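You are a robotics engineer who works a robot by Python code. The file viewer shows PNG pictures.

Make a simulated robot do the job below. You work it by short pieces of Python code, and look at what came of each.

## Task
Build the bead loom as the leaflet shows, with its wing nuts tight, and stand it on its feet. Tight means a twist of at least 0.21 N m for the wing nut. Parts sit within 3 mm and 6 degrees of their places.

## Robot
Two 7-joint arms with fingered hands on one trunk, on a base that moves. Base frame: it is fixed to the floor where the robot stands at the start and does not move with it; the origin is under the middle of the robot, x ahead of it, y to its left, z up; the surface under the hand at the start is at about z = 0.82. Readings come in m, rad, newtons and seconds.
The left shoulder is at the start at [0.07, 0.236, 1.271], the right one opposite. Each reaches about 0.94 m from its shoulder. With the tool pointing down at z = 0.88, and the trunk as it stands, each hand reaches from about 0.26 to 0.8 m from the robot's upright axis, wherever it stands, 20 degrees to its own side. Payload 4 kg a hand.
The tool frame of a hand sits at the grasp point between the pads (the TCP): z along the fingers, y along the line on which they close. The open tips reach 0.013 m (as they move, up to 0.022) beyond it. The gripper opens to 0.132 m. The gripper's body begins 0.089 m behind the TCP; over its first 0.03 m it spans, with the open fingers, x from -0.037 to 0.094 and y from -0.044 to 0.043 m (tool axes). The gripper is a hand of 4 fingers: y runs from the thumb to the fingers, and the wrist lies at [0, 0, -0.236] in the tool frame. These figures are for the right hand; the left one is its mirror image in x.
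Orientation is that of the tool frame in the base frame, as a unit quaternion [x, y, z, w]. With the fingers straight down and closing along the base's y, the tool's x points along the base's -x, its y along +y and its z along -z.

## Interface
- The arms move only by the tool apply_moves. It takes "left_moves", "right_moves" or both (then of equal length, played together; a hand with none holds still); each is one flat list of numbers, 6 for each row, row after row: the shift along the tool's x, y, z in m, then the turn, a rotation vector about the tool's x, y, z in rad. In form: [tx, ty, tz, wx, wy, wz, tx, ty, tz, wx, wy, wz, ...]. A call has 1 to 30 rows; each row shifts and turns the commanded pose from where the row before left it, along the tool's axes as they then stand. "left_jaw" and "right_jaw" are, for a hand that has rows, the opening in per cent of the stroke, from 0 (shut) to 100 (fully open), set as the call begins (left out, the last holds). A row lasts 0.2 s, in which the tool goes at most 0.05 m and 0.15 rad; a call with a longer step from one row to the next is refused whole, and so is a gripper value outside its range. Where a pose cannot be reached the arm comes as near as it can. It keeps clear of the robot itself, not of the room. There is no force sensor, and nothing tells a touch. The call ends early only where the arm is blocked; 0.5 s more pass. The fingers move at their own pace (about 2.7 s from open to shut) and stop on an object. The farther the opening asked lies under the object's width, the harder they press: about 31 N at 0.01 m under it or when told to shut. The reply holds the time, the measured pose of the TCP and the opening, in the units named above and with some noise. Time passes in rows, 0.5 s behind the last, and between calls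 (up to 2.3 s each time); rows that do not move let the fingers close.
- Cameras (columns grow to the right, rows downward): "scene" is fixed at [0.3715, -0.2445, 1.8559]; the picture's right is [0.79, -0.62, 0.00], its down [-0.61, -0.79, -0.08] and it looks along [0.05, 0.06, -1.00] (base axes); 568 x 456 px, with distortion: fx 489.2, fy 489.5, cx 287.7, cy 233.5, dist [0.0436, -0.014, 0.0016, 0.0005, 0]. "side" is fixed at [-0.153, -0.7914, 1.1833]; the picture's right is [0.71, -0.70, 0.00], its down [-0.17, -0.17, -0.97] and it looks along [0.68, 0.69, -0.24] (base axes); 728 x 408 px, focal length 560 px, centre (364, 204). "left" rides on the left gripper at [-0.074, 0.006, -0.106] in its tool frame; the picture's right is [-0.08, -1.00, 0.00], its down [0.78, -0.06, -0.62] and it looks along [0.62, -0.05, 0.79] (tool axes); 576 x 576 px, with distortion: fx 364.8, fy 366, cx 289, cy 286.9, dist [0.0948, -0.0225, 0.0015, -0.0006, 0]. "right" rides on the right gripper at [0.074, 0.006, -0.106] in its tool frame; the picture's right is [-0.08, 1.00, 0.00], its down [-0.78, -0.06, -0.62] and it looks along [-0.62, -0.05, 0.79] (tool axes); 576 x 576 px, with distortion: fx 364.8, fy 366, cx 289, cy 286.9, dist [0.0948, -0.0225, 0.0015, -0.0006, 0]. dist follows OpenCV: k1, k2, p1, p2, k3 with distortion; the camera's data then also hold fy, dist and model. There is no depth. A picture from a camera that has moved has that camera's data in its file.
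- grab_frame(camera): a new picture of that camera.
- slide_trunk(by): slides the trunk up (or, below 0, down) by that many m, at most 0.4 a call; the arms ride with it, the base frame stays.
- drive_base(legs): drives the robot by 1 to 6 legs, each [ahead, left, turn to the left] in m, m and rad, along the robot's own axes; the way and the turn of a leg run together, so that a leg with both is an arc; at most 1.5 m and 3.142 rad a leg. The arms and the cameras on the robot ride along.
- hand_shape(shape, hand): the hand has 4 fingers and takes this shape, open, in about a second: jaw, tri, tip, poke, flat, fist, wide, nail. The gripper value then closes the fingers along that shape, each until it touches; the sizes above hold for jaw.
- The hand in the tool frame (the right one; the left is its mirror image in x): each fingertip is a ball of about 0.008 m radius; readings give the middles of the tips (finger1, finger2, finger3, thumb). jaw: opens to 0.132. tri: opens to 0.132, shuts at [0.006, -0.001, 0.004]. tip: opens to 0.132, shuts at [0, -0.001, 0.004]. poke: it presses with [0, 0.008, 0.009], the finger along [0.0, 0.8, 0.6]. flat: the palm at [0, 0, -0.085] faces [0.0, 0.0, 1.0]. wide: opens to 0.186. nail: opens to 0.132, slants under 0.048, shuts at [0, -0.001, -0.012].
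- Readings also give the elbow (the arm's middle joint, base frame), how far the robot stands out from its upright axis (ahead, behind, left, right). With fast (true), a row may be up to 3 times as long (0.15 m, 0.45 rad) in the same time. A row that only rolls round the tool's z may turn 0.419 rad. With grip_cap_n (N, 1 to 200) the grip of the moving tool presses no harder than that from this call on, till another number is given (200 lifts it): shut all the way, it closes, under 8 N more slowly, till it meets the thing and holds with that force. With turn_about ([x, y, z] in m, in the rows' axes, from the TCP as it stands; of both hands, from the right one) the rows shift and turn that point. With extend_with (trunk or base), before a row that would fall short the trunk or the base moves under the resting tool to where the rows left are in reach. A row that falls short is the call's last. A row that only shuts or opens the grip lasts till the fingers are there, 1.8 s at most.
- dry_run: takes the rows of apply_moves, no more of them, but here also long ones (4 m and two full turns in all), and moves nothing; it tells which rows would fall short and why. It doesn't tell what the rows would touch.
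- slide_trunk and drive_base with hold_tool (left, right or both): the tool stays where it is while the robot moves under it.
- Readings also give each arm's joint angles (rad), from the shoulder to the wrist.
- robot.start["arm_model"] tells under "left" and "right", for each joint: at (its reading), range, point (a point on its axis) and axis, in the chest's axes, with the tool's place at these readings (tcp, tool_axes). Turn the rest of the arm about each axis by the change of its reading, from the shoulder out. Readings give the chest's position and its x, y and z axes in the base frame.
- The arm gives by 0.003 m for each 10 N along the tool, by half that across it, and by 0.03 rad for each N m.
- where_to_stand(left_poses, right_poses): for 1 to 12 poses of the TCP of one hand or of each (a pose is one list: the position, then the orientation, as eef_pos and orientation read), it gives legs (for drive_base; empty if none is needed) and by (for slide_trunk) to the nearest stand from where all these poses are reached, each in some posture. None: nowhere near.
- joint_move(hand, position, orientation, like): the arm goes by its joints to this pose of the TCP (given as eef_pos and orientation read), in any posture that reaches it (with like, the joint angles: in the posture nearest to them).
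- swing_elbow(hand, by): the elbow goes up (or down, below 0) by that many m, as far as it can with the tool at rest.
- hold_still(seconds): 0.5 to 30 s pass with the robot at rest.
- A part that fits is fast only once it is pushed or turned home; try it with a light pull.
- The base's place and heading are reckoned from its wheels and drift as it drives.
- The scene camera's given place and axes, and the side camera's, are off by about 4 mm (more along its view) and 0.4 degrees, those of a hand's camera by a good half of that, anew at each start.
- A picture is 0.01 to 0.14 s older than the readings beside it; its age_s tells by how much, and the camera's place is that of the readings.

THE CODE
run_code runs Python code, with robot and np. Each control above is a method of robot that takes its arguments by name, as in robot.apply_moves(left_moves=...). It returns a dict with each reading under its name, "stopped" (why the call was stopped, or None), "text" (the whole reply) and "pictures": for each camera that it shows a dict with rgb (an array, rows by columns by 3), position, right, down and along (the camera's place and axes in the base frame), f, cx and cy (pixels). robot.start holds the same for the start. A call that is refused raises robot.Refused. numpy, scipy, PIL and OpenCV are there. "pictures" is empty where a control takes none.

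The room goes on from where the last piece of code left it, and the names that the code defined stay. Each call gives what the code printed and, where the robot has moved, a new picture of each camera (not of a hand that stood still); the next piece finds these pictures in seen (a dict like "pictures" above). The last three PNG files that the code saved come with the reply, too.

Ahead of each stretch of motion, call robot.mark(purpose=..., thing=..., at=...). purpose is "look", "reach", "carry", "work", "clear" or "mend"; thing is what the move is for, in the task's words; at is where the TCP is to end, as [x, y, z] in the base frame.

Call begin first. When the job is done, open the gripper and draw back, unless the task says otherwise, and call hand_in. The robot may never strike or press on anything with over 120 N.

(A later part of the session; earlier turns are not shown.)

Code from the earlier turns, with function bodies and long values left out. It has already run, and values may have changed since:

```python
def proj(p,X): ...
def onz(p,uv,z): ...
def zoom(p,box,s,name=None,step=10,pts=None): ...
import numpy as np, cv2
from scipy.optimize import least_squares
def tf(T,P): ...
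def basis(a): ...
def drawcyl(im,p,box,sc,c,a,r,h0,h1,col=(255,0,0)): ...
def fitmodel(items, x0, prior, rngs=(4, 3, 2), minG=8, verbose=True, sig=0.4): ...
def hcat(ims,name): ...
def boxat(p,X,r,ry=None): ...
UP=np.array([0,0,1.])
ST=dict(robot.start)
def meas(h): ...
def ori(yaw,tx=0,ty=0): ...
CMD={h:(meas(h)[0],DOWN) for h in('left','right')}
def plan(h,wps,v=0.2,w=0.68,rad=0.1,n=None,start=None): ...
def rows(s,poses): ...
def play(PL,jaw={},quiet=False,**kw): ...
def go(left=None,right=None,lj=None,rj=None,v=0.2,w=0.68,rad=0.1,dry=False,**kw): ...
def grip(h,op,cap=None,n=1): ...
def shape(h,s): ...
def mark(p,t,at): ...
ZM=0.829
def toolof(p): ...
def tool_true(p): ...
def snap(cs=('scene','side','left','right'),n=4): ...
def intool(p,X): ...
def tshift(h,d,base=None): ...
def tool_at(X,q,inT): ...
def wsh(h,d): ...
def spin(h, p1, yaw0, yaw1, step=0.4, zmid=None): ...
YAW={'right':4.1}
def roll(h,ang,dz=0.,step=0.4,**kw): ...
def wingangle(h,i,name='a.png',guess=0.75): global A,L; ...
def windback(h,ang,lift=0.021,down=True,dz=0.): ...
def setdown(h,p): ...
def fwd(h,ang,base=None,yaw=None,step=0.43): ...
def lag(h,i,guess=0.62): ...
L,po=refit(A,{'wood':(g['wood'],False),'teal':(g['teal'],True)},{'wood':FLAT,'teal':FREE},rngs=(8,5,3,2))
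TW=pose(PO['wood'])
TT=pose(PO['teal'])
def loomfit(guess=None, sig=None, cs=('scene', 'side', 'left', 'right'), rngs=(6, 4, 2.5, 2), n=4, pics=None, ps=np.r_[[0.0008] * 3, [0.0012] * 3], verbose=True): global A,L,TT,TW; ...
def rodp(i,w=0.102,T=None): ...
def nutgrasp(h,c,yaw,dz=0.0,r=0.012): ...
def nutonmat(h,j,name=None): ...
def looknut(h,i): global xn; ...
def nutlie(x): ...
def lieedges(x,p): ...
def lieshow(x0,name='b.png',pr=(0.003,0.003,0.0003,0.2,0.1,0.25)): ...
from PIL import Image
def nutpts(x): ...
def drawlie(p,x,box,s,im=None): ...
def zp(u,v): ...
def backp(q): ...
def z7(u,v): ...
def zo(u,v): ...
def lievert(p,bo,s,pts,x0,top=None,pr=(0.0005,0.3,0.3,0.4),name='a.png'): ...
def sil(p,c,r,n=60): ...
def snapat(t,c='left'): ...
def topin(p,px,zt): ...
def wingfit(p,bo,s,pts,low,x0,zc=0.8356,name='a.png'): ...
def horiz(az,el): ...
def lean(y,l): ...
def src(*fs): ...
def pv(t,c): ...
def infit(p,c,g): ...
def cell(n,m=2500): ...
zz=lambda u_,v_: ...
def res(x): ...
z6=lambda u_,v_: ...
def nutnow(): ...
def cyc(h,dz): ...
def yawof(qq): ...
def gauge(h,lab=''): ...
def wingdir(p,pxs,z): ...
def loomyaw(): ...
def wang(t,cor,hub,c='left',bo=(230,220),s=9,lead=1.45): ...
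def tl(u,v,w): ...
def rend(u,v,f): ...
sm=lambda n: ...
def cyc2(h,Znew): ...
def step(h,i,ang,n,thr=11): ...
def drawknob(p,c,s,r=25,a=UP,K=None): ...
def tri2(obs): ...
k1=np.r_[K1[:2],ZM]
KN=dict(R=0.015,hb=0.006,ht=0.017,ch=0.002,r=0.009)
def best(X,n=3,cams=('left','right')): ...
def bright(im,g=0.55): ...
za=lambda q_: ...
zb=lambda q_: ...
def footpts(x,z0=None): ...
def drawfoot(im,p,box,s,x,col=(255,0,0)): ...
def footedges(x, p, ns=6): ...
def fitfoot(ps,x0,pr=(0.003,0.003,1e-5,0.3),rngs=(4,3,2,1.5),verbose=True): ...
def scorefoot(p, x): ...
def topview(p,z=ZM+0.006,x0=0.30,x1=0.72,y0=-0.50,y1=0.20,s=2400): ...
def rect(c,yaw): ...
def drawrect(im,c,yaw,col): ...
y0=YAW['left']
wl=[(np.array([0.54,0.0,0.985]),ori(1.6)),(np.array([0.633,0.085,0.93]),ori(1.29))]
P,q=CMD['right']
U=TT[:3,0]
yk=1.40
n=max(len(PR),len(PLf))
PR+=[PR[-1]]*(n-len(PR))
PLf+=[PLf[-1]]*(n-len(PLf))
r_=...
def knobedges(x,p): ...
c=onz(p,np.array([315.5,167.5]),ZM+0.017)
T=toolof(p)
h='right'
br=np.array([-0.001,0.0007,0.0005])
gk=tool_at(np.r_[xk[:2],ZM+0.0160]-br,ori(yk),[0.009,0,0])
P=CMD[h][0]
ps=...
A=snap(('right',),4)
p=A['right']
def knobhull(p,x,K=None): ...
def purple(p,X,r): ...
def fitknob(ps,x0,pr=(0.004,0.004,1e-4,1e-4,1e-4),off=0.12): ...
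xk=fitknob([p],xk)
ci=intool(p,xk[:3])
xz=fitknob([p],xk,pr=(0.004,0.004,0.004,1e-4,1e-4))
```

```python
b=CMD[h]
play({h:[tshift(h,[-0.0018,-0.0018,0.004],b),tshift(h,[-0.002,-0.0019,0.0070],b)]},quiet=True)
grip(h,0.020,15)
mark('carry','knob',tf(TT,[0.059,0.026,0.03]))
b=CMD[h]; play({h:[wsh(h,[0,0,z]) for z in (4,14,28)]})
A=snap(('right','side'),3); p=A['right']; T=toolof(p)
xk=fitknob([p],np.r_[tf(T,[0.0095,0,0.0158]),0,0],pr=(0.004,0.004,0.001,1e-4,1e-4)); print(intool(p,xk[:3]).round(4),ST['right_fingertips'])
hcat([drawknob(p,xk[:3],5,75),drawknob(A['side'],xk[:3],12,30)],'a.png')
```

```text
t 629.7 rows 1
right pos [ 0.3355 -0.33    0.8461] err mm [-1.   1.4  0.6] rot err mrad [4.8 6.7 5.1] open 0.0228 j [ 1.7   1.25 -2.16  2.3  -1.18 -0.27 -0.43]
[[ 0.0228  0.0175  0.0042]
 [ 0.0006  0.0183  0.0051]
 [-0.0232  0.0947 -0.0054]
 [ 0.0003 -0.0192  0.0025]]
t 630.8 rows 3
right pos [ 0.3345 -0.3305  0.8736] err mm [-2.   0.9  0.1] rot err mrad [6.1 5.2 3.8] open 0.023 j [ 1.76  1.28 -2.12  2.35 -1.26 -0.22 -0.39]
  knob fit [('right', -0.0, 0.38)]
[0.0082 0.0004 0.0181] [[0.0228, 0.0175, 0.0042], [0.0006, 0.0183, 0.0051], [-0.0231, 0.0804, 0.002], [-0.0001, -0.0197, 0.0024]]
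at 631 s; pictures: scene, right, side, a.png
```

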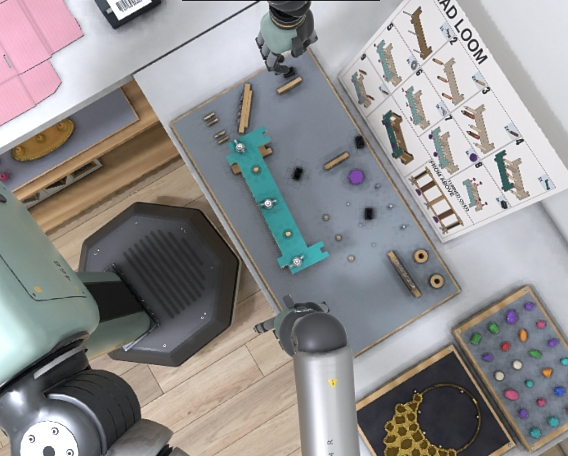

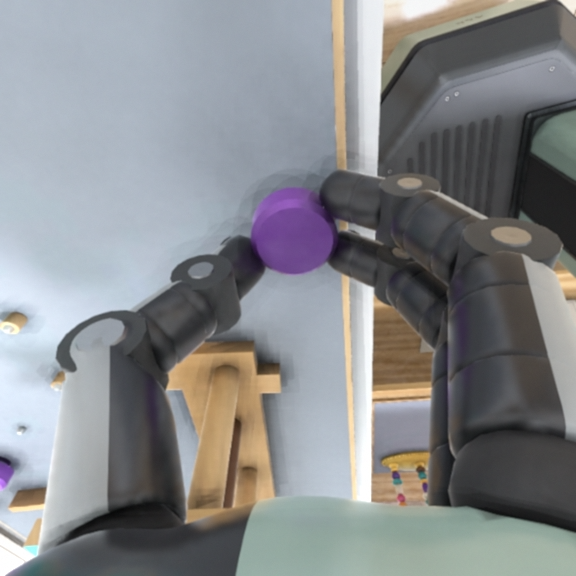

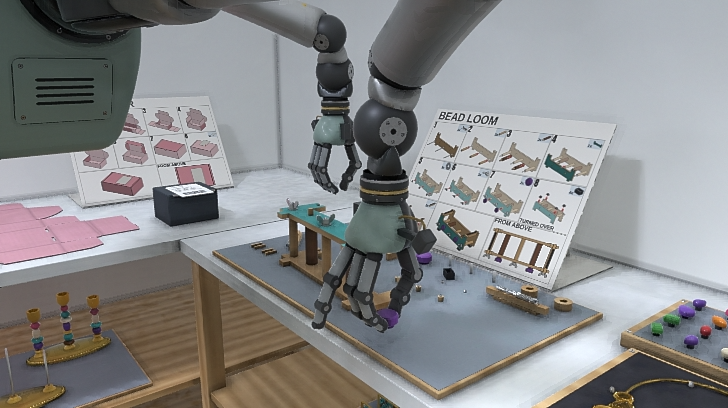

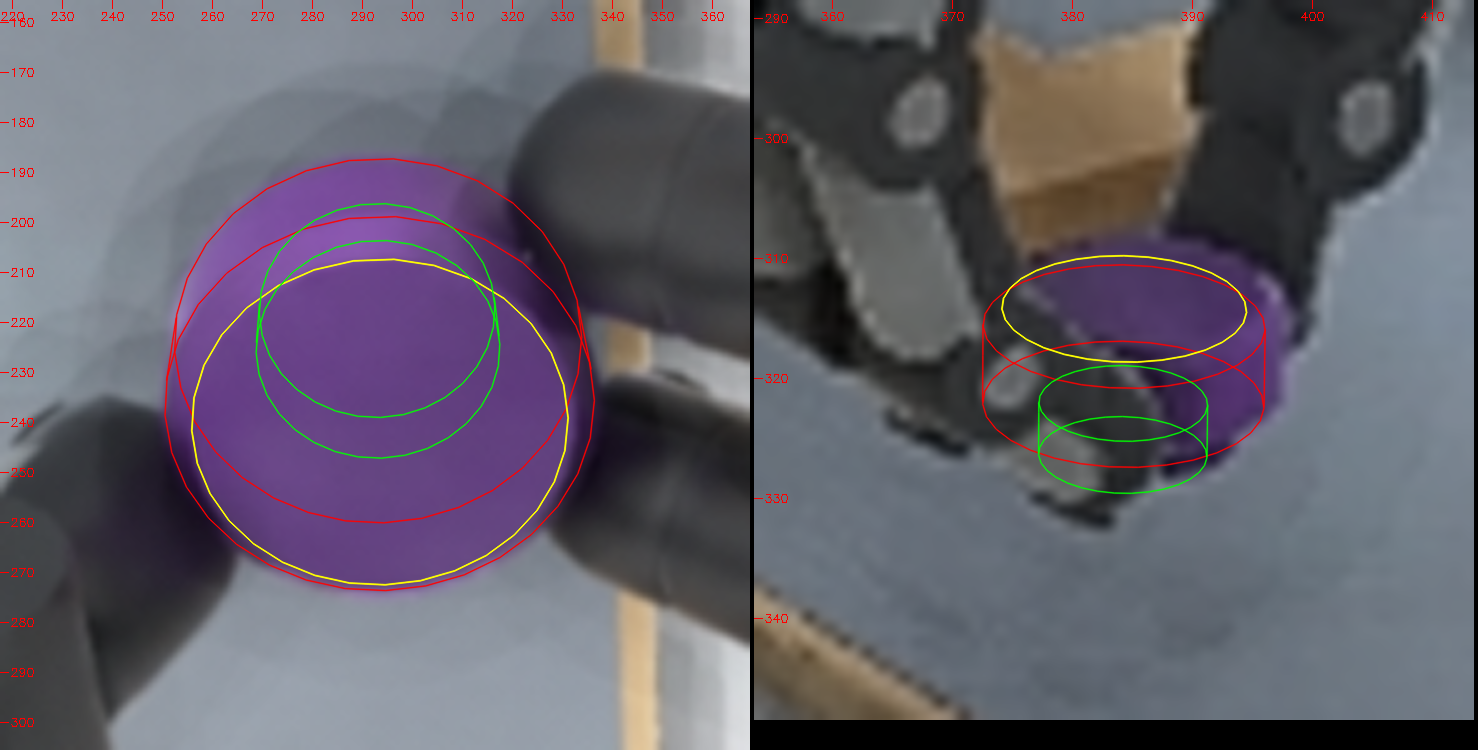

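```python
def purple(p,X,r):
    box=boxat(p,X,r,r); box=np.clip(box,0,[p['rgb'].shape[1],p['rgb'].shape[0]]*2); im=p['rgb'][box[1]:box[3],box[0]:box[2]].astype(np.float32); s=4
    ch=(np.minimum(im[...,0],im[...,2])-im[...,1])/(im.mean(2)+25); ch=cv2.resize(ch,None,fx=s,fy=s,interpolation=cv2.INTER_CUBIC); hi=np.percentile(ch,92); m=(ch>0.4*hi).astype(np.uint8)
    cs,_=cv2.findContours(m,cv2.RETR_EXTERNAL,cv2.CHAIN_APPROX_NONE); c=max(cs,key=cv2.contourArea)[:,0,:].astype(float); c=c[::max(1,len(c)//100)]
    g=cv2.resize(im.max(2),None,fx=s,fy=s); d=c-c.mean(0); d/=np.linalg.norm(d,axis=1)[:,None]; o=np.clip(c+d*s*(3 if p['cam'] in('left','right') else 1.5),0,[g.shape[1]-1,g.shape[0]-1]).astype(int)
    keep=g[o[:,1],o[:,0]]>85
    return ((c+0.5)/s-0.5+box[:2])[keep]
KIN={'right':np.array([0.0097,0.0004,0.0158])}
def axtop(i): return tf(TT,[i*0.068,0.026,0.0123])
def lookknob(h,i,pr=(0.003,0.003,0.001,1e-4,1e-4),cs=('scene','side','right'),n=4):
    global xk
    loomfit(sig=[0.002,0.002,0.0002,0.001,0.001,0.01],n=n,cs=cs,verbose=False); p=L[h]; T=tool_true(p)
    xk=fitknob([p,L['side']],np.r_[tf(T,KIN[h]),0,0],pr=pr); ci=tf(np.linalg.inv(T),xk[:3])
    print('in tool',ci.round(4),'to axle top mm',((xk[:3]-axtop(i))*1000).round(1),'by tool',((tf(T,KIN[h])-axtop(i))*1000).round(1),'loom',TW[:3,3].round(4),'w',TW[:3,2].round(3),'z err %.1f'%((meas(h)[0][2]-CMD[h][0][2])*1000),'t',ST['t'])
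    ims=[]
    for c_,s,r in((h,5,62),('side',16,20)):
        q_=L[c_]; im=drawknob(q_,xk[:3],s,r); drawcyl(im,q_,boxat(q_,xk[:3]+[0,0,0.01],r,r),s,axtop(i),UP,0.0048,-0.0123,0,(0,255,255)); ims.append(im)
    ims.append(zoom(L['side'],boxat(L['side'],xk[:3]+[0,0,0.01],20,20),16,None,10)); hcat(ims,'a.png'); return xk[:3]-axtop(i)
yk=1.40; br=np.array([-0.0015,0.001,0.0003]); hv=tool_at(axtop(1)+[0,0,0.004]-br,ori(yk),KIN[h]); P=CMD[h][0]
mark('carry','knob',hv[0])
go(right=[(np.r_[P[:2]+[0.004,0.006],0.982],ori(yk)),(np.r_[hv[0][:2],0.982],ori(yk)),(hv[0],hv[1],0.06)],v=0.15,rad=0.03)
d=lookknob(h,1)
```

```text
t 633.7 rows 12
right pos [ 0.4187 -0.1777  0.9586] err mm [-2.   2.3 -0.1] rot err mrad [4.8 6.7 3.8] open 0.0217 j [ 1.96  0.7  -2.04  2.22 -1.22  0.11  0.06]
  knob fit [('right', -1.41, 1.41), ('side', 0.24, 0.31)]
in tool [0.0087 0.001  0.0169] to axle top mm [-0.4 -0.2  2.7] by tool [-0.1 -1.3  3.8] loom [ 0.405  -0.1166  0.838 ] w [0.001 0.001 1.   ] z err -0.1 t 633.7
at 634 s; pictures: scene, right, side, a.png
```

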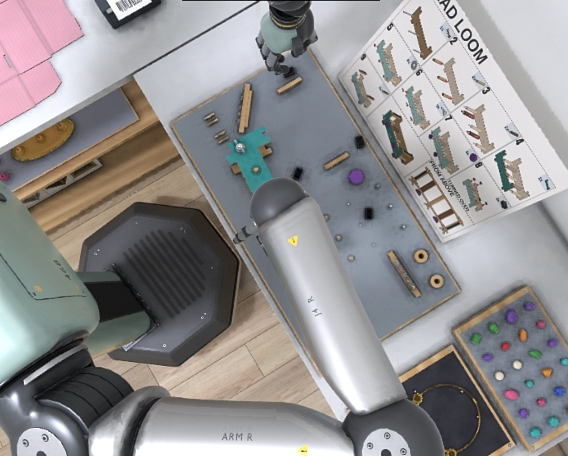

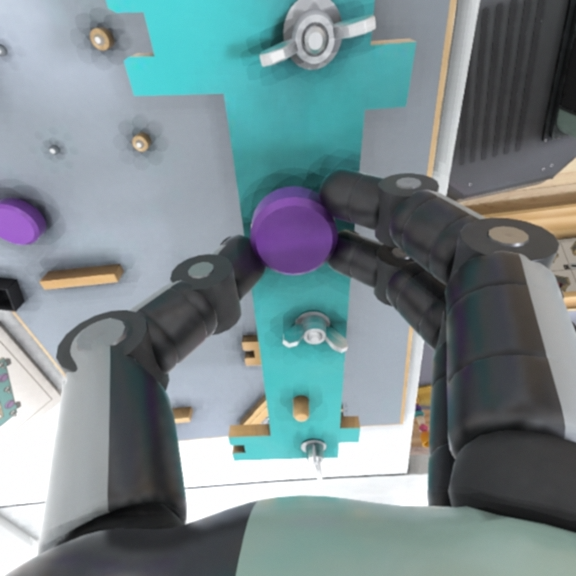

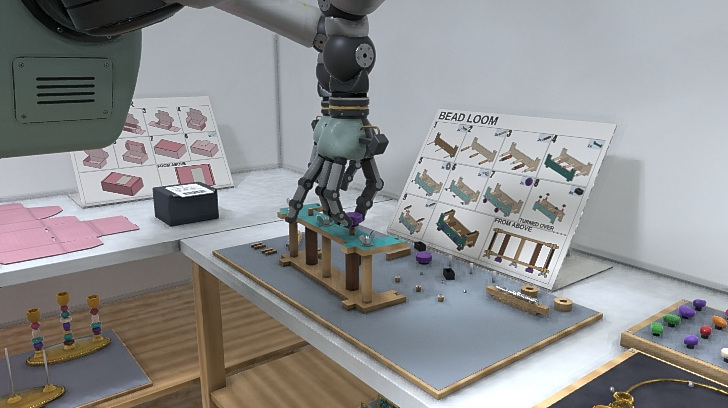

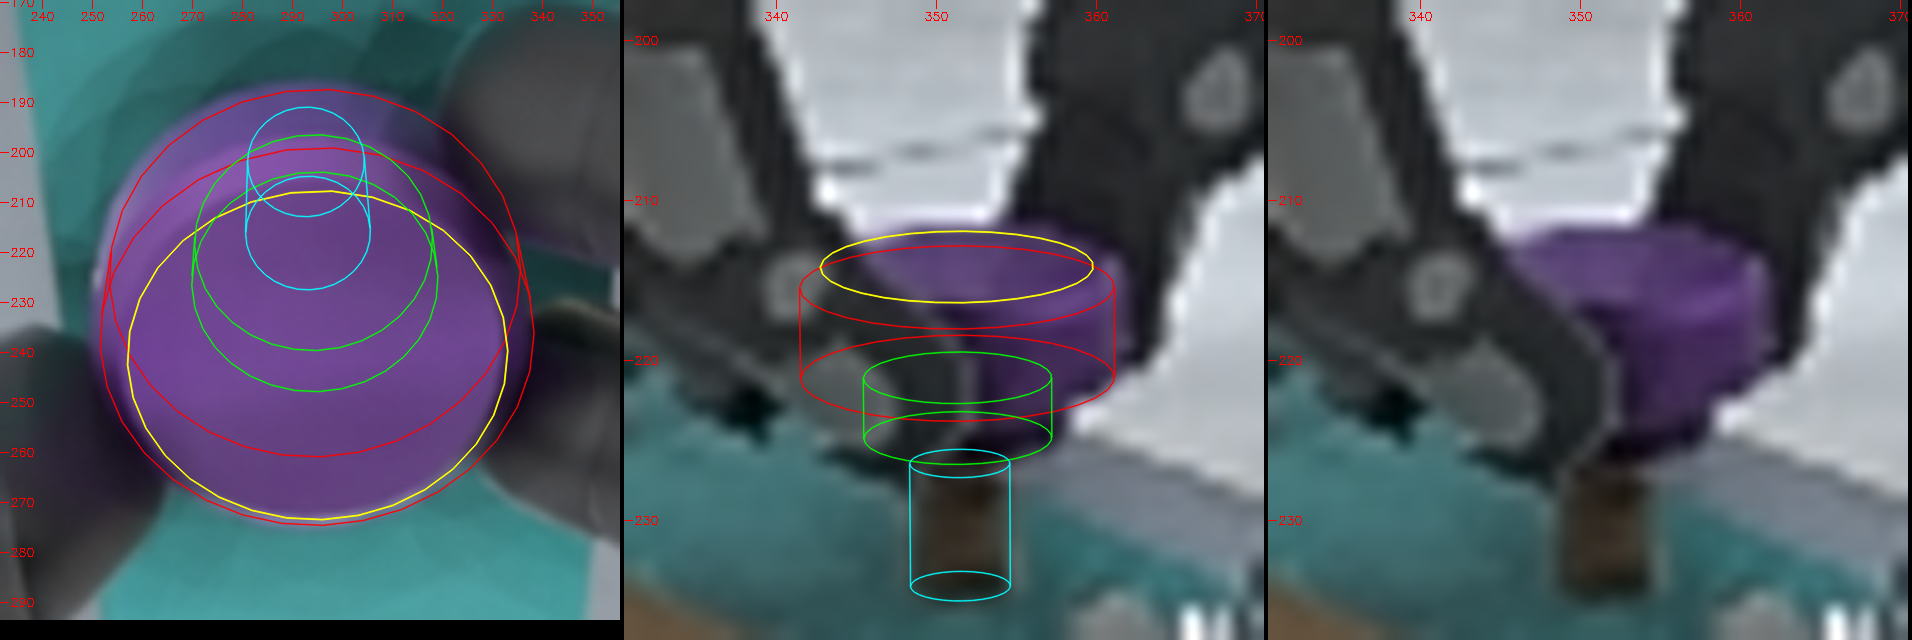

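```python
import inspect,time
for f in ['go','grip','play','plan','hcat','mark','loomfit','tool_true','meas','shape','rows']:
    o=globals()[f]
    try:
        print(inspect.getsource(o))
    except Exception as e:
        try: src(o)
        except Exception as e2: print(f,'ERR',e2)
d=lookknob('right',1)
print(CMD['right'][0],meas('right')[0],KN)
```

```text
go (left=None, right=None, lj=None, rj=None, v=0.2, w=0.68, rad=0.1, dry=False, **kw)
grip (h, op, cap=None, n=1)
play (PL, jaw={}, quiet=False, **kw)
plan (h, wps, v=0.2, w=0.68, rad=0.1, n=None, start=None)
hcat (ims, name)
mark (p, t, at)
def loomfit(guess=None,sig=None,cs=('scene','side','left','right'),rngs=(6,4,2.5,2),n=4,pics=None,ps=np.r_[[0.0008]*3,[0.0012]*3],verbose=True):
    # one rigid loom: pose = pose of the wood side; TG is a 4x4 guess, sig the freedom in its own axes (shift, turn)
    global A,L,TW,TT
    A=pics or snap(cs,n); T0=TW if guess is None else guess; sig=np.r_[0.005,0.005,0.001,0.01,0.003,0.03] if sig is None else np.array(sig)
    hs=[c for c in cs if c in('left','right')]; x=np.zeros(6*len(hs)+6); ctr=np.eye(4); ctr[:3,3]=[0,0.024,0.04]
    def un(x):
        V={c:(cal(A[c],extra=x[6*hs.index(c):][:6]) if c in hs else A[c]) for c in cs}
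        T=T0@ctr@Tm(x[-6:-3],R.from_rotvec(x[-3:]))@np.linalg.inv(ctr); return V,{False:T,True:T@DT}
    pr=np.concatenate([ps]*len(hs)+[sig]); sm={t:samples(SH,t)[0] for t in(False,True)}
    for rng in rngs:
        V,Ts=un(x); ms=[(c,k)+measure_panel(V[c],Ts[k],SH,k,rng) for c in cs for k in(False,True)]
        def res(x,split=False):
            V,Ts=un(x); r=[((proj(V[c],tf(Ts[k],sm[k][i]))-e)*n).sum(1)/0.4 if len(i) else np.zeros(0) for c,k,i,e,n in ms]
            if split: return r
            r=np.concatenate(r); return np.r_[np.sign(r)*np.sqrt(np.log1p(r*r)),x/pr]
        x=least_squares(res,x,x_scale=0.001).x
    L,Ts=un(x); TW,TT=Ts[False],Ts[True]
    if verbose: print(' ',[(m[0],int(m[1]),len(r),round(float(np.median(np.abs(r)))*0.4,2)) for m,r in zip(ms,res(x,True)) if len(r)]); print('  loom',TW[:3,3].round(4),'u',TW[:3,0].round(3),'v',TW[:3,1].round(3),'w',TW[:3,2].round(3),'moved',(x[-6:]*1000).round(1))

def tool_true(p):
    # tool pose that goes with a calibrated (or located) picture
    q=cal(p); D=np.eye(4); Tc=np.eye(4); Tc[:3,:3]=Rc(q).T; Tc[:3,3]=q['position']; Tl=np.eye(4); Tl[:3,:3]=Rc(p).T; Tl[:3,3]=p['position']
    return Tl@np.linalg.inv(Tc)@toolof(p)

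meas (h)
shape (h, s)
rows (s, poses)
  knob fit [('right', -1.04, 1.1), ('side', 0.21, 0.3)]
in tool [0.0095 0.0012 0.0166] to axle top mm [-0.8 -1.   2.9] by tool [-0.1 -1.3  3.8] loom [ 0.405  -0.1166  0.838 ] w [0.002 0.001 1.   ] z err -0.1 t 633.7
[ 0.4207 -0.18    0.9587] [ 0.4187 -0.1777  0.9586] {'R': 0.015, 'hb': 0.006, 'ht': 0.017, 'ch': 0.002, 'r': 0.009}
at 634 s; pictures: a.png
```

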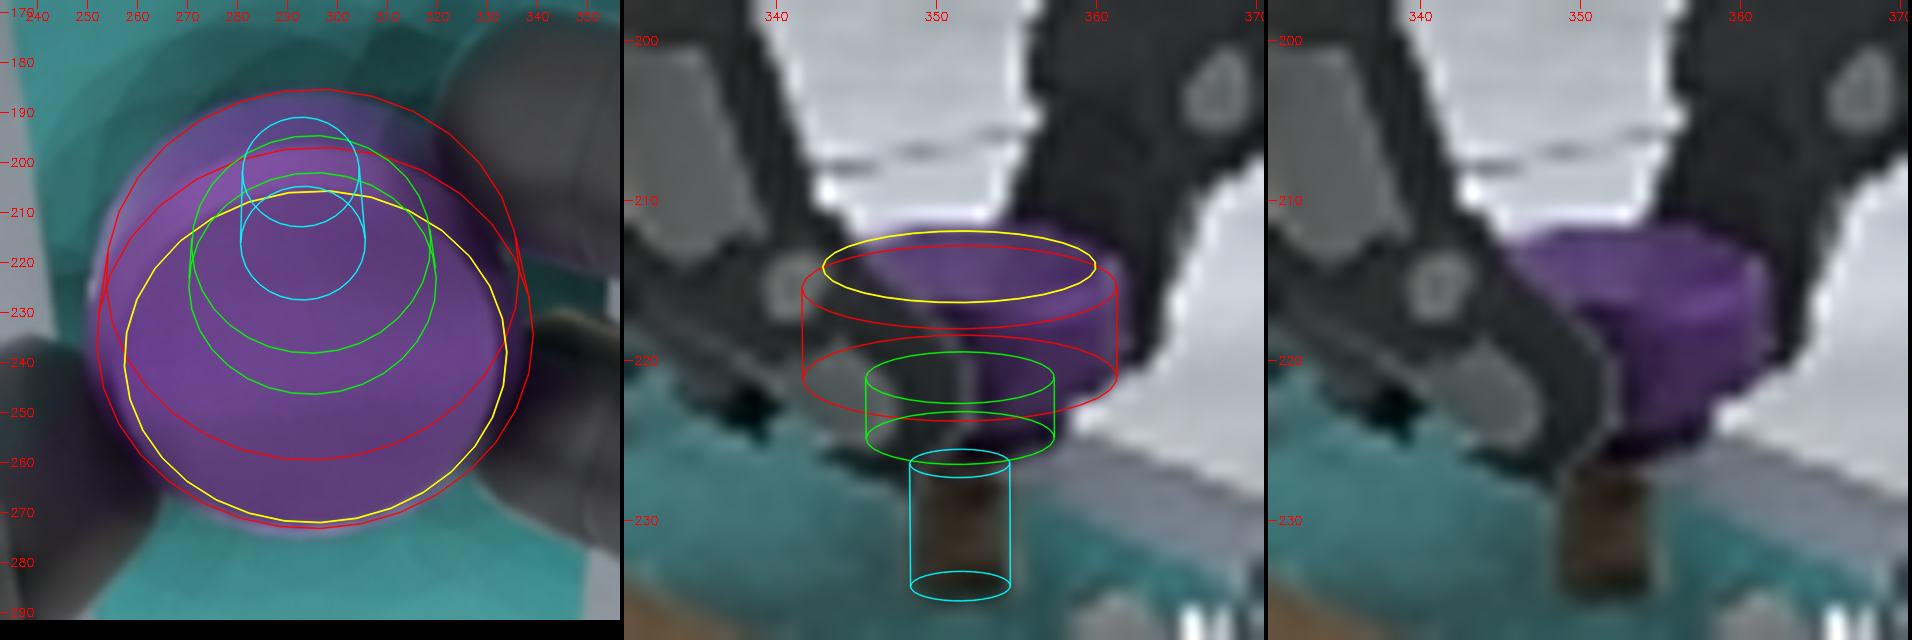

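```python
h='right'
mark('work','knob on the roller axle',(CMD[h][0]+[0,0.0014,-0.008]).tolist())
a=wsh(h,[0.1,1.4,-1.0]); b=(a[0]+[0,0,-0.0035],a[1]); c=(a[0]+[0,0,-0.007],a[1])
play({h:[a,b,c]})
d=lookknob(h,1,pr=(0.003,0.003,0.003,1e-4,1e-4))
```

```text
t 634.7 rows 3
right pos [ 0.4193 -0.1774  0.95  ] err mm [-1.5  1.2 -0.7] rot err mrad [6.1 5.2 3.8] open 0.0209 j [ 1.94  0.69 -2.05  2.21 -1.21  0.09  0.06]
  knob fit [('right', -4.77, 4.77), ('side', 0.05, 0.2)]
in tool [0.0105 0.0001 0.0162] to axle top mm [-0.  -0.8 -4.7] by tool [-0.2  0.1 -4.3] loom [ 0.4049 -0.1166  0.838 ] w [0.002 0.    1.   ] z err -0.7 t 634.7
at 635 s; pictures: scene, right, side, a.png
```

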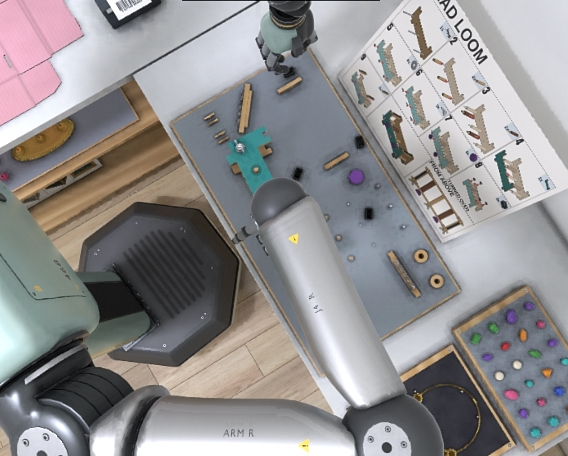

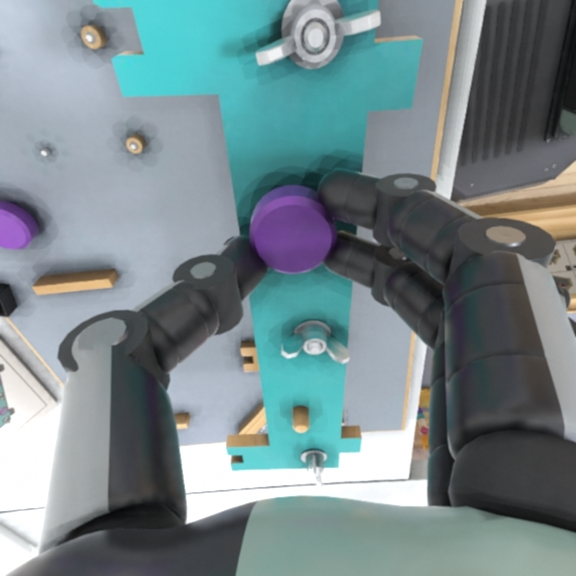

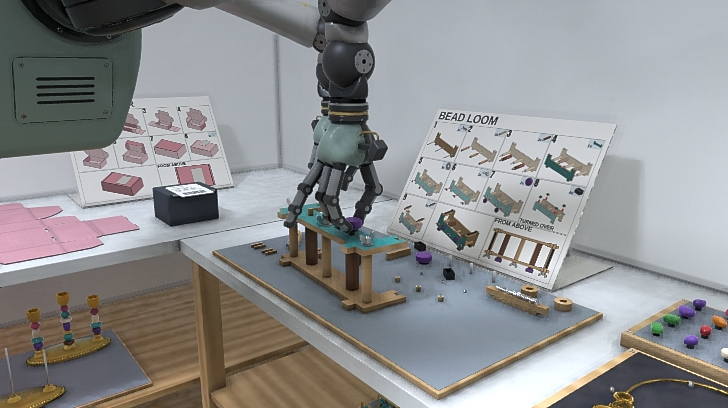

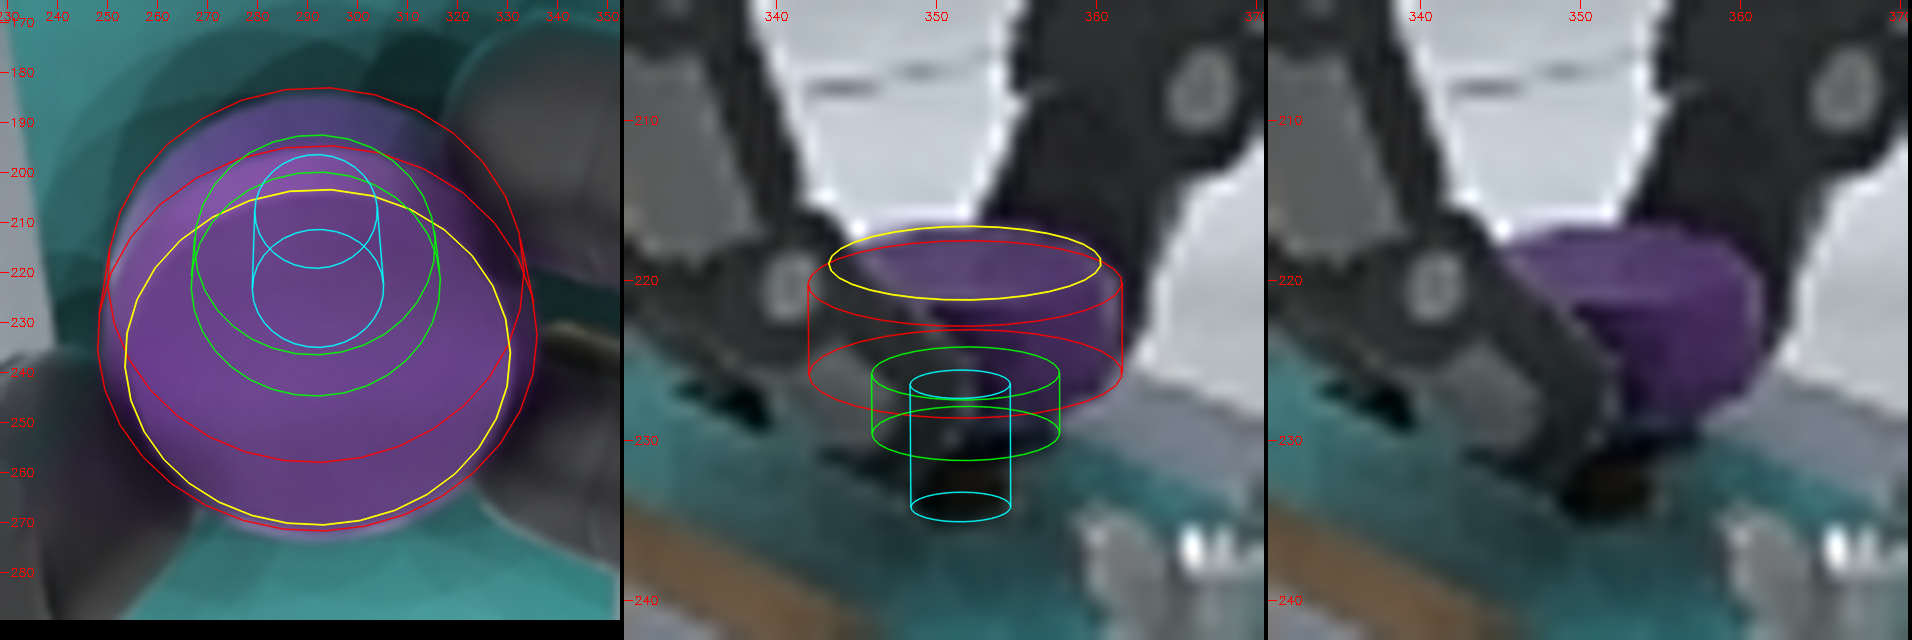

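```python
mark('work','knob on the roller axle',(CMD[h][0]+[0,0,-0.009]).tolist())
play({h:[wsh(h,[0,0,-3]),wsh(h,[0,0,-6]),wsh(h,[0,0,-8.5])]})
d=lookknob(h,1,pr=(0.003,0.003,0.003,1e-4,1e-4))
```

```text
t 635.8 rows 3
right pos [ 0.4197 -0.1776  0.9436] err mm [-1.1  1.   1.4] rot err mrad [4.8 6.7 3.8] open 0.021 j [ 1.92  0.69 -2.05  2.2  -1.21  0.07  0.06]
  knob fit [('right', -0.41, 0.46), ('side', -0.02, 0.18)]
in tool [0.0104 0.0002 0.0149] to axle top mm [  0.3  -0.9 -10.4] by tool [  0.3  -0.2 -11.3] loom [ 0.4051 -0.1166  0.8379] w [0.001 0.001 1.   ] z err 1.4 t 635.8
at 636 s; pictures: scene, right, side, a.png
```

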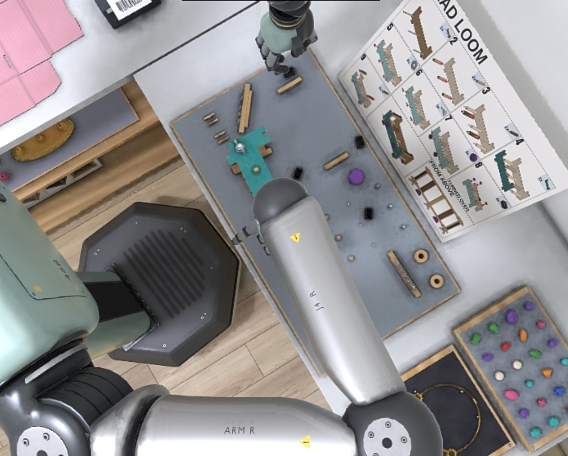

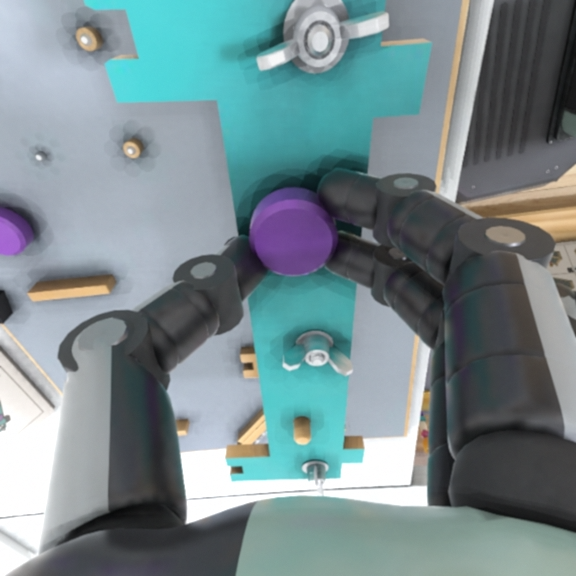

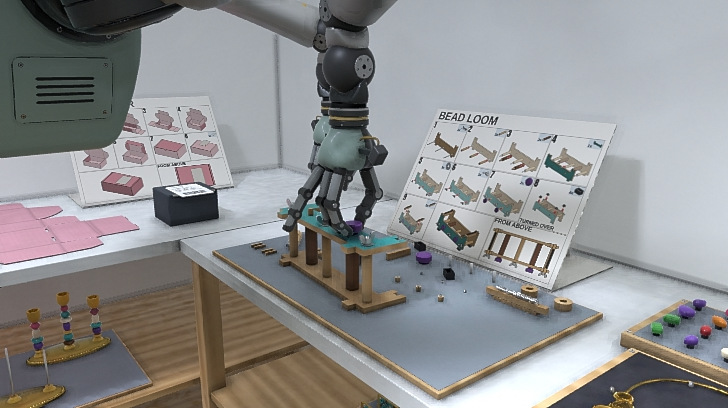

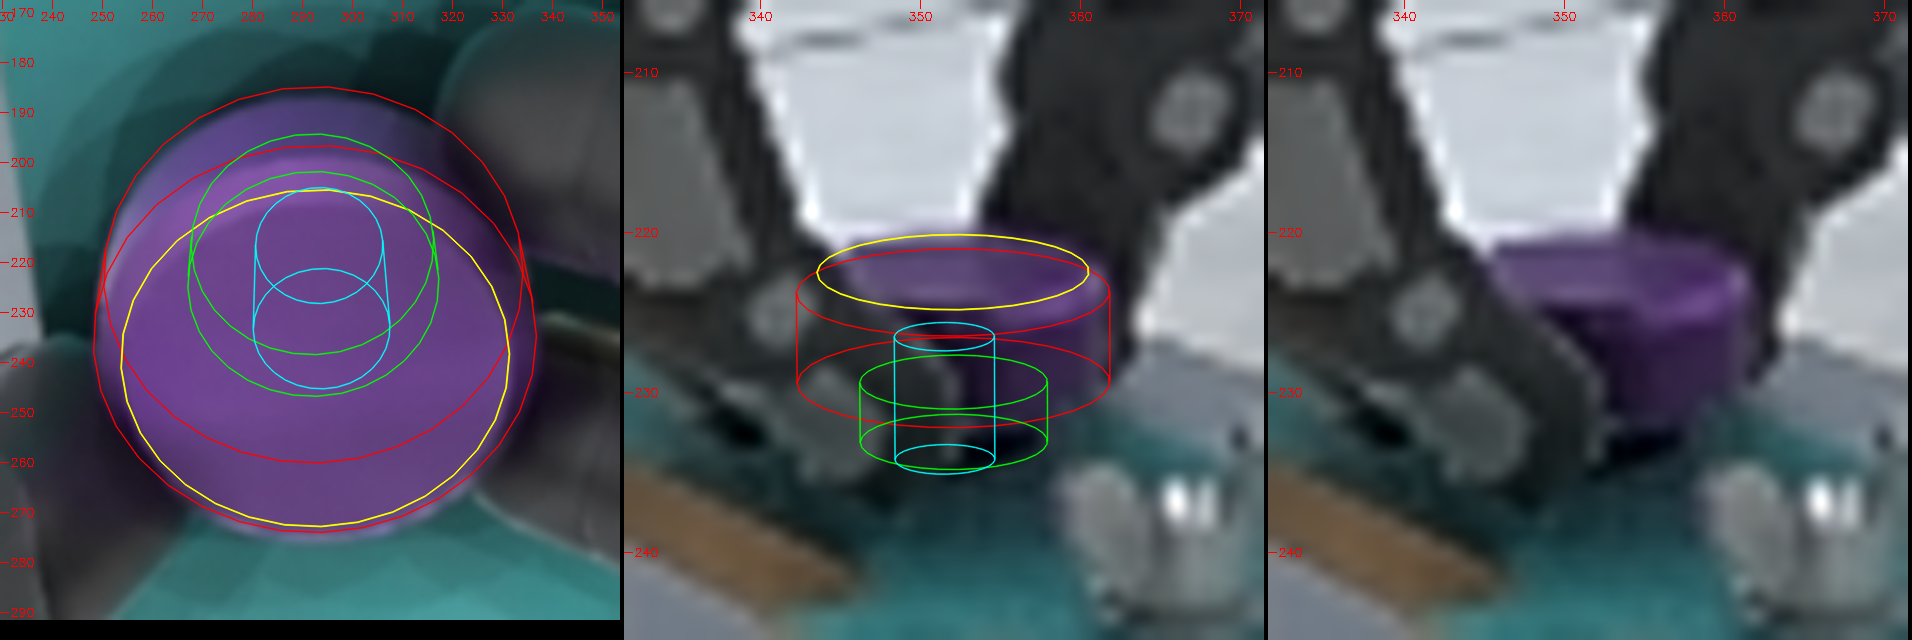

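```python
mark('work','knob on the roller axle',(CMD[h][0]+[0,0,-0.005]).tolist())
play({h:[CMD[h],wsh(h,[0,0,-2.5]),wsh(h,[0,0,-5])]},{h:0.016},grip_cap_n=25)
d=lookknob(h,1,pr=(0.003,0.003,0.003,1e-4,1e-4))
```

```text
t 637.1 rows 3
right pos [ 0.4191 -0.1752  0.9399] err mm [-1.7  3.4  2.7] rot err mrad [0.2 2.8 9.4] open 0.0181 j [ 1.91  0.68 -2.05  2.2  -1.2   0.06  0.05]
  knob fit [('right', -3.37, 3.37), ('side', 0.04, 0.27)]
in tool [ 0.0088 -0.0026  0.0137] to axle top mm [  3.1   2.3 -11.9] by tool [ -0.    1.9 -14. ] loom [ 0.4063 -0.1175  0.8381] w [-0. -0.  1.] z err 2.7 t 637.1
at 638 s; pictures: scene, right, side, a.png
```

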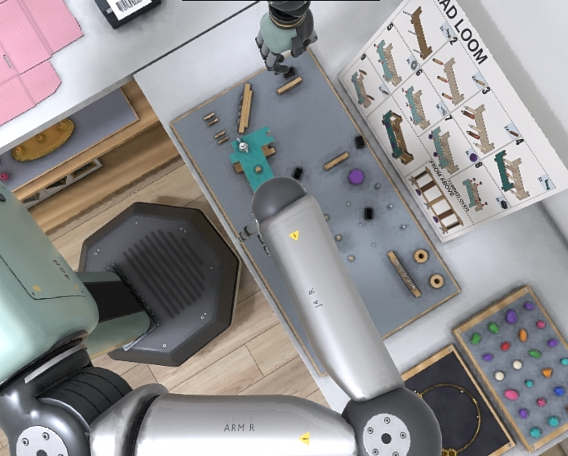

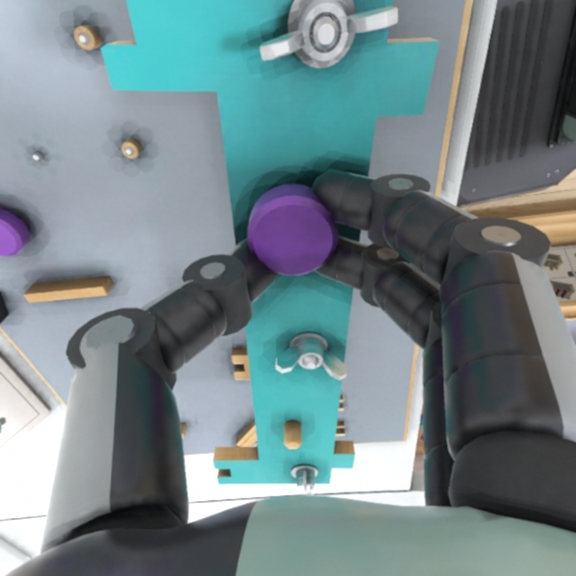

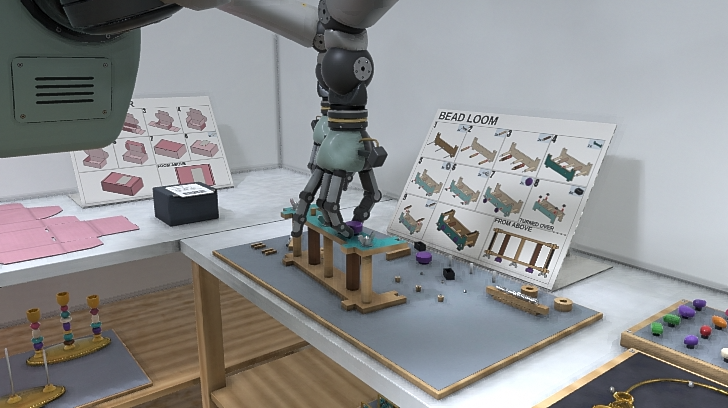

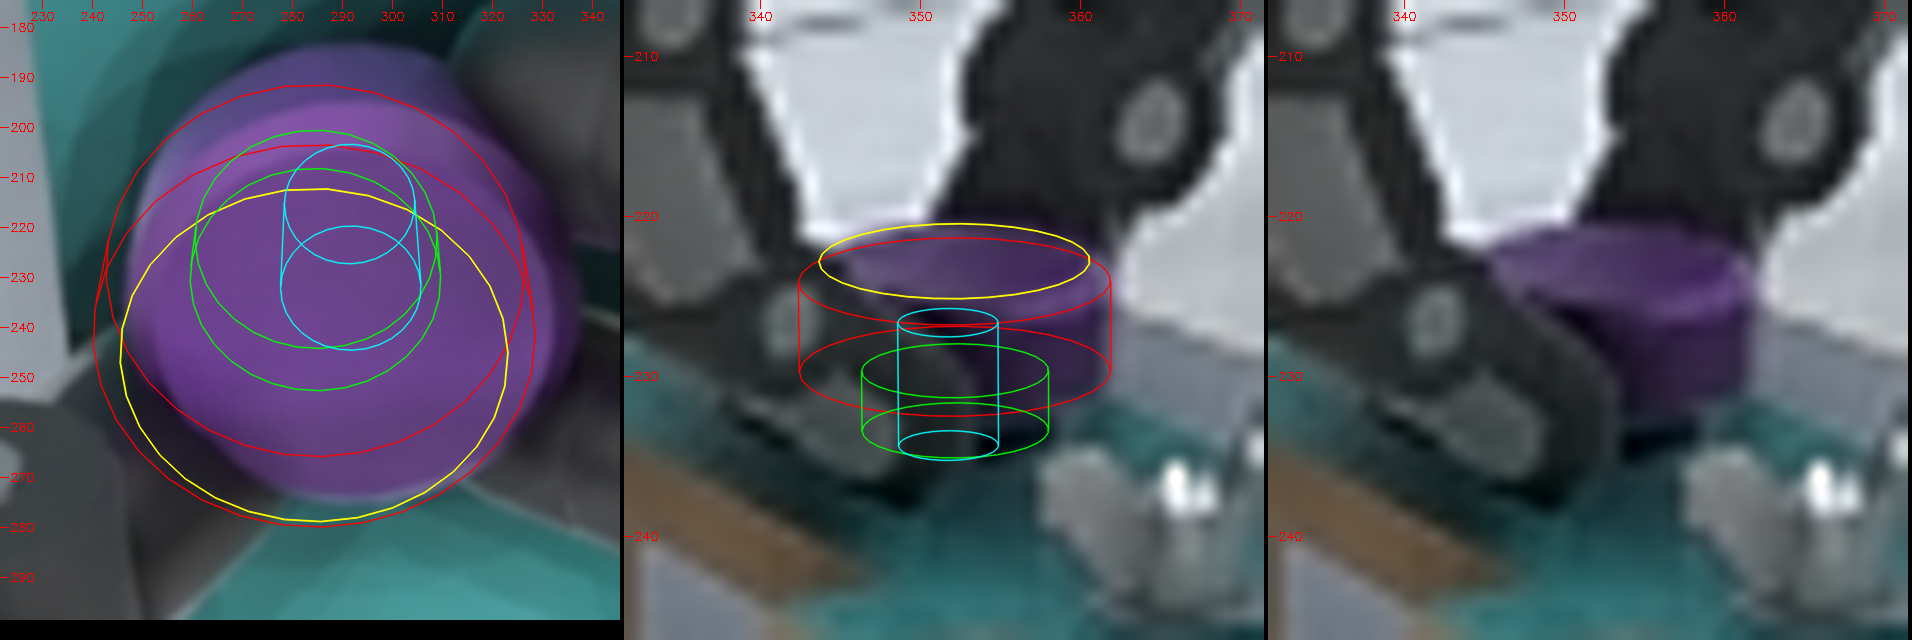

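```python
def knobz(i,cs=('side',)):
    # height of hub above teal with the knob on the axle's axis
    out=[]
    for c in cs:
        x=fitknob([L[c]],np.r_[tf(TT,[i*0.068,0.026,0.001]),0,0],pr=(0.0004,0.0004,0.003,1e-4,1e-4)); out.append((tf(np.linalg.inv(TT),x[:3])*1000).round(1))
    return out
loomfit(sig=[0.004,0.004,0.0002,0.001,0.001,0.03],cs=('scene','side','right'))
print(knobz(1))
mark('work','light pull on the knob',(CMD[h][0]+[0,0,0.009]).tolist())
play({h:[wsh(h,[0,0,3]),wsh(h,[0,0,6]),wsh(h,[0,0,9])]})
loomfit(sig=[0.004,0.004,0.003,0.02,0.02,0.03],cs=('scene','side','right'))
print(knobz(1))
im=drawknob(L['side'],tf(TT,[0.068,0.026,0.0005]),16,20); hcat([im,zoom(L['side'],(270,195,420,325),5,None,10)],'a.png')
```

```text
[('scene', 0, 7, 0.64), ('scene', 1, 69, 0.12), ('side', 0, 101, 0.1), ('side', 1, 62, 0.17), ('right', 0, 12, 0.15), ('right', 1, 122, 0.12)]
  loom [ 0.4075 -0.1175  0.8378] u [-0.228 -0.974  0.   ] v [ 0.974 -0.228  0.   ] w [-0.  0.  1.] moved [-0.1  1.2 -0.3 -0.  -0.4 -5.8]
  knob fit [('side', -0.07, 0.31)]
[array([68.1, 26.1,  1.8])]
t 642.1 rows 3
right pos [ 0.4182 -0.1789  0.9439] err mm [-2.6 -0.3 -2.3] rot err mrad [ 4.8  6.7 -0.5] open 0.0137 j [ 1.93  0.69 -2.06  2.21 -1.2   0.08  0.06]
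  [('scene', 0, 5, 0.22), ('scene', 1, 69, 0.12), ('side', 0, 101, 0.08), ('side', 1, 71, 0.13), ('right', 0, 12, 0.2), ('right', 1, 124, 0.12)]
  loom [ 0.4072 -0.1187  0.8379] u [-0.229 -0.973  0.001] v [ 0.973 -0.229 -0.002] w [0.002 0.001 1.   ] moved [ 1.1  0.   0.1 -1.7 -1.1 -1.1]
  knob fit [('side', -0.09, 0.27)]
[array([68.1, 26.2,  2.2])]
at 642 s; pictures: scene, right, side, a.png
```

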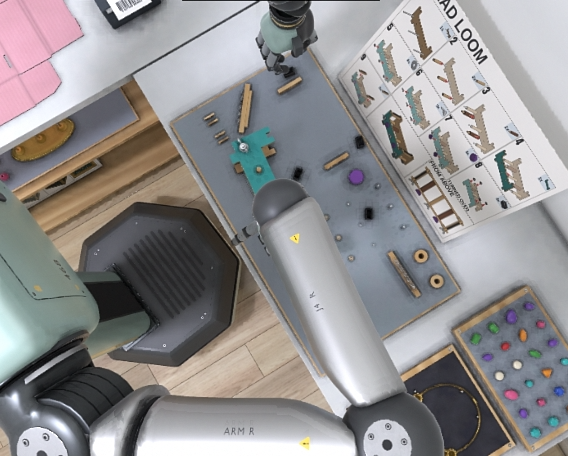

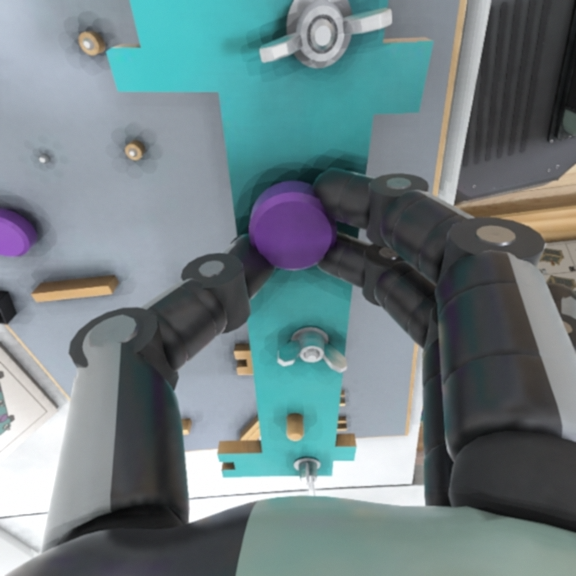

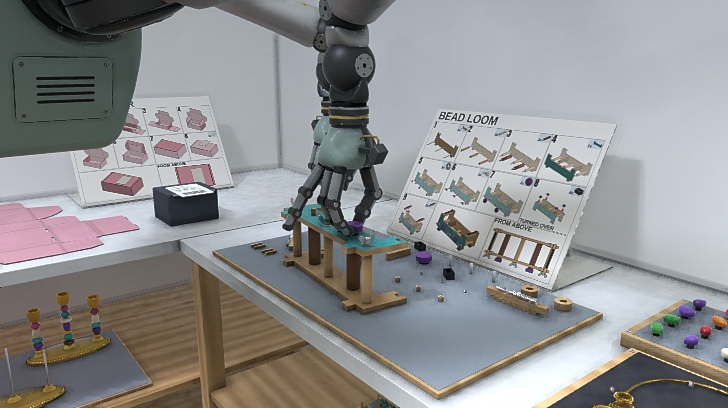

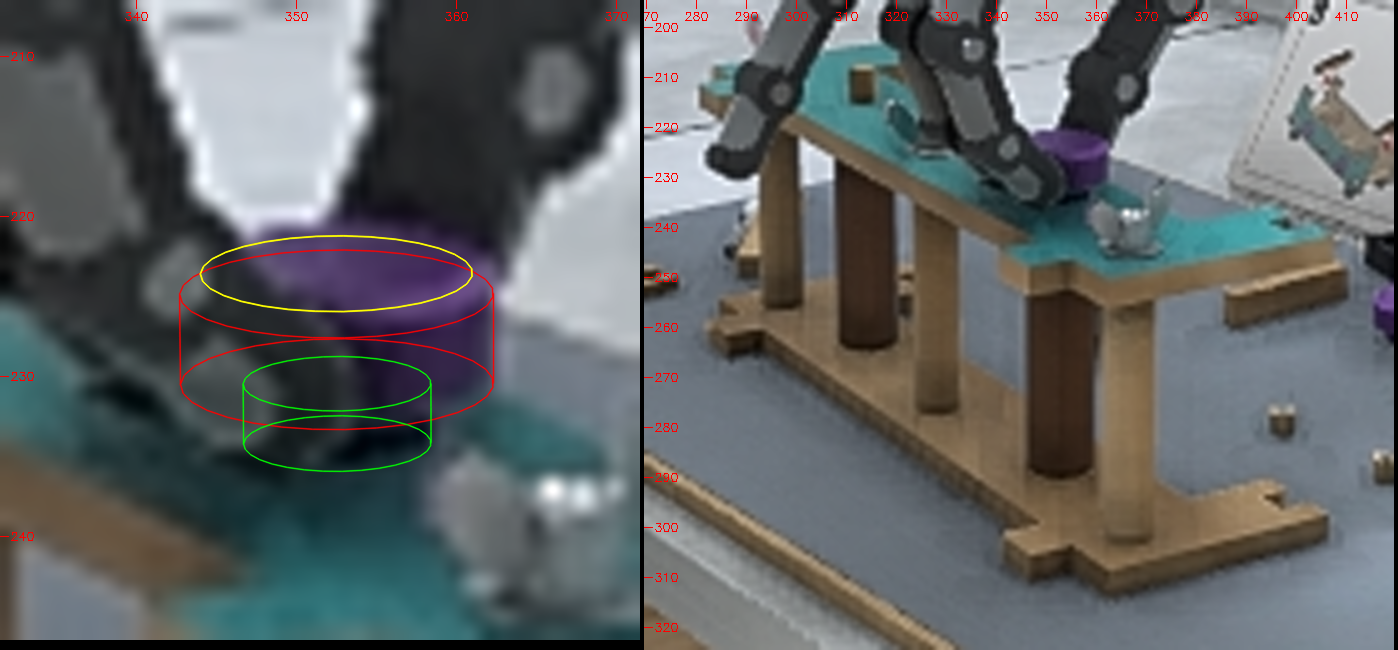

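```python
mark('work','light pull on the knob',(CMD[h][0]+[0,0,0.004]).tolist())
play({h:[wsh(h,[0,0,2]),wsh(h,[0,0,4])]})
loomfit(sig=[0.004,0.004,0.003,0.03,0.03,0.03],cs=('scene','side','right'))
print(knobz(1))
im=drawknob(L['side'],tf(TT,[0.068,0.026,0.0005]),16,20); hcat([im,zoom(L['side'],(270,195,420,325),5,None,10)],'a.png')
```

```text
t 643.0 rows 2
right pos [ 0.4195 -0.1782  0.9494] err mm [-1.3  0.4 -0.8] rot err mrad [ 4.6  3.9 -0.5] open 0.0123 j [ 1.94  0.69 -2.06  2.21 -1.2   0.09  0.07]
  [('scene', 0, 5, 0.72), ('scene', 1, 68, 0.1), ('side', 0, 101, 0.1), ('side', 1, 83, 0.1), ('right', 0, 12, 0.16), ('right', 1, 124, 0.16)]
  loom [ 0.4076 -0.119   0.838 ] u [-0.226 -0.974  0.001] v [ 0.974 -0.226 -0.002] w [0.002 0.001 1.   ] moved [ 0.2  0.4  0.1 -0.2  0.2  3.7]
  knob fit [('side', -0.05, 0.17)]
[array([68.1, 26.2,  2.6])]
at 643 s; pictures: scene, right, side, a.png
```

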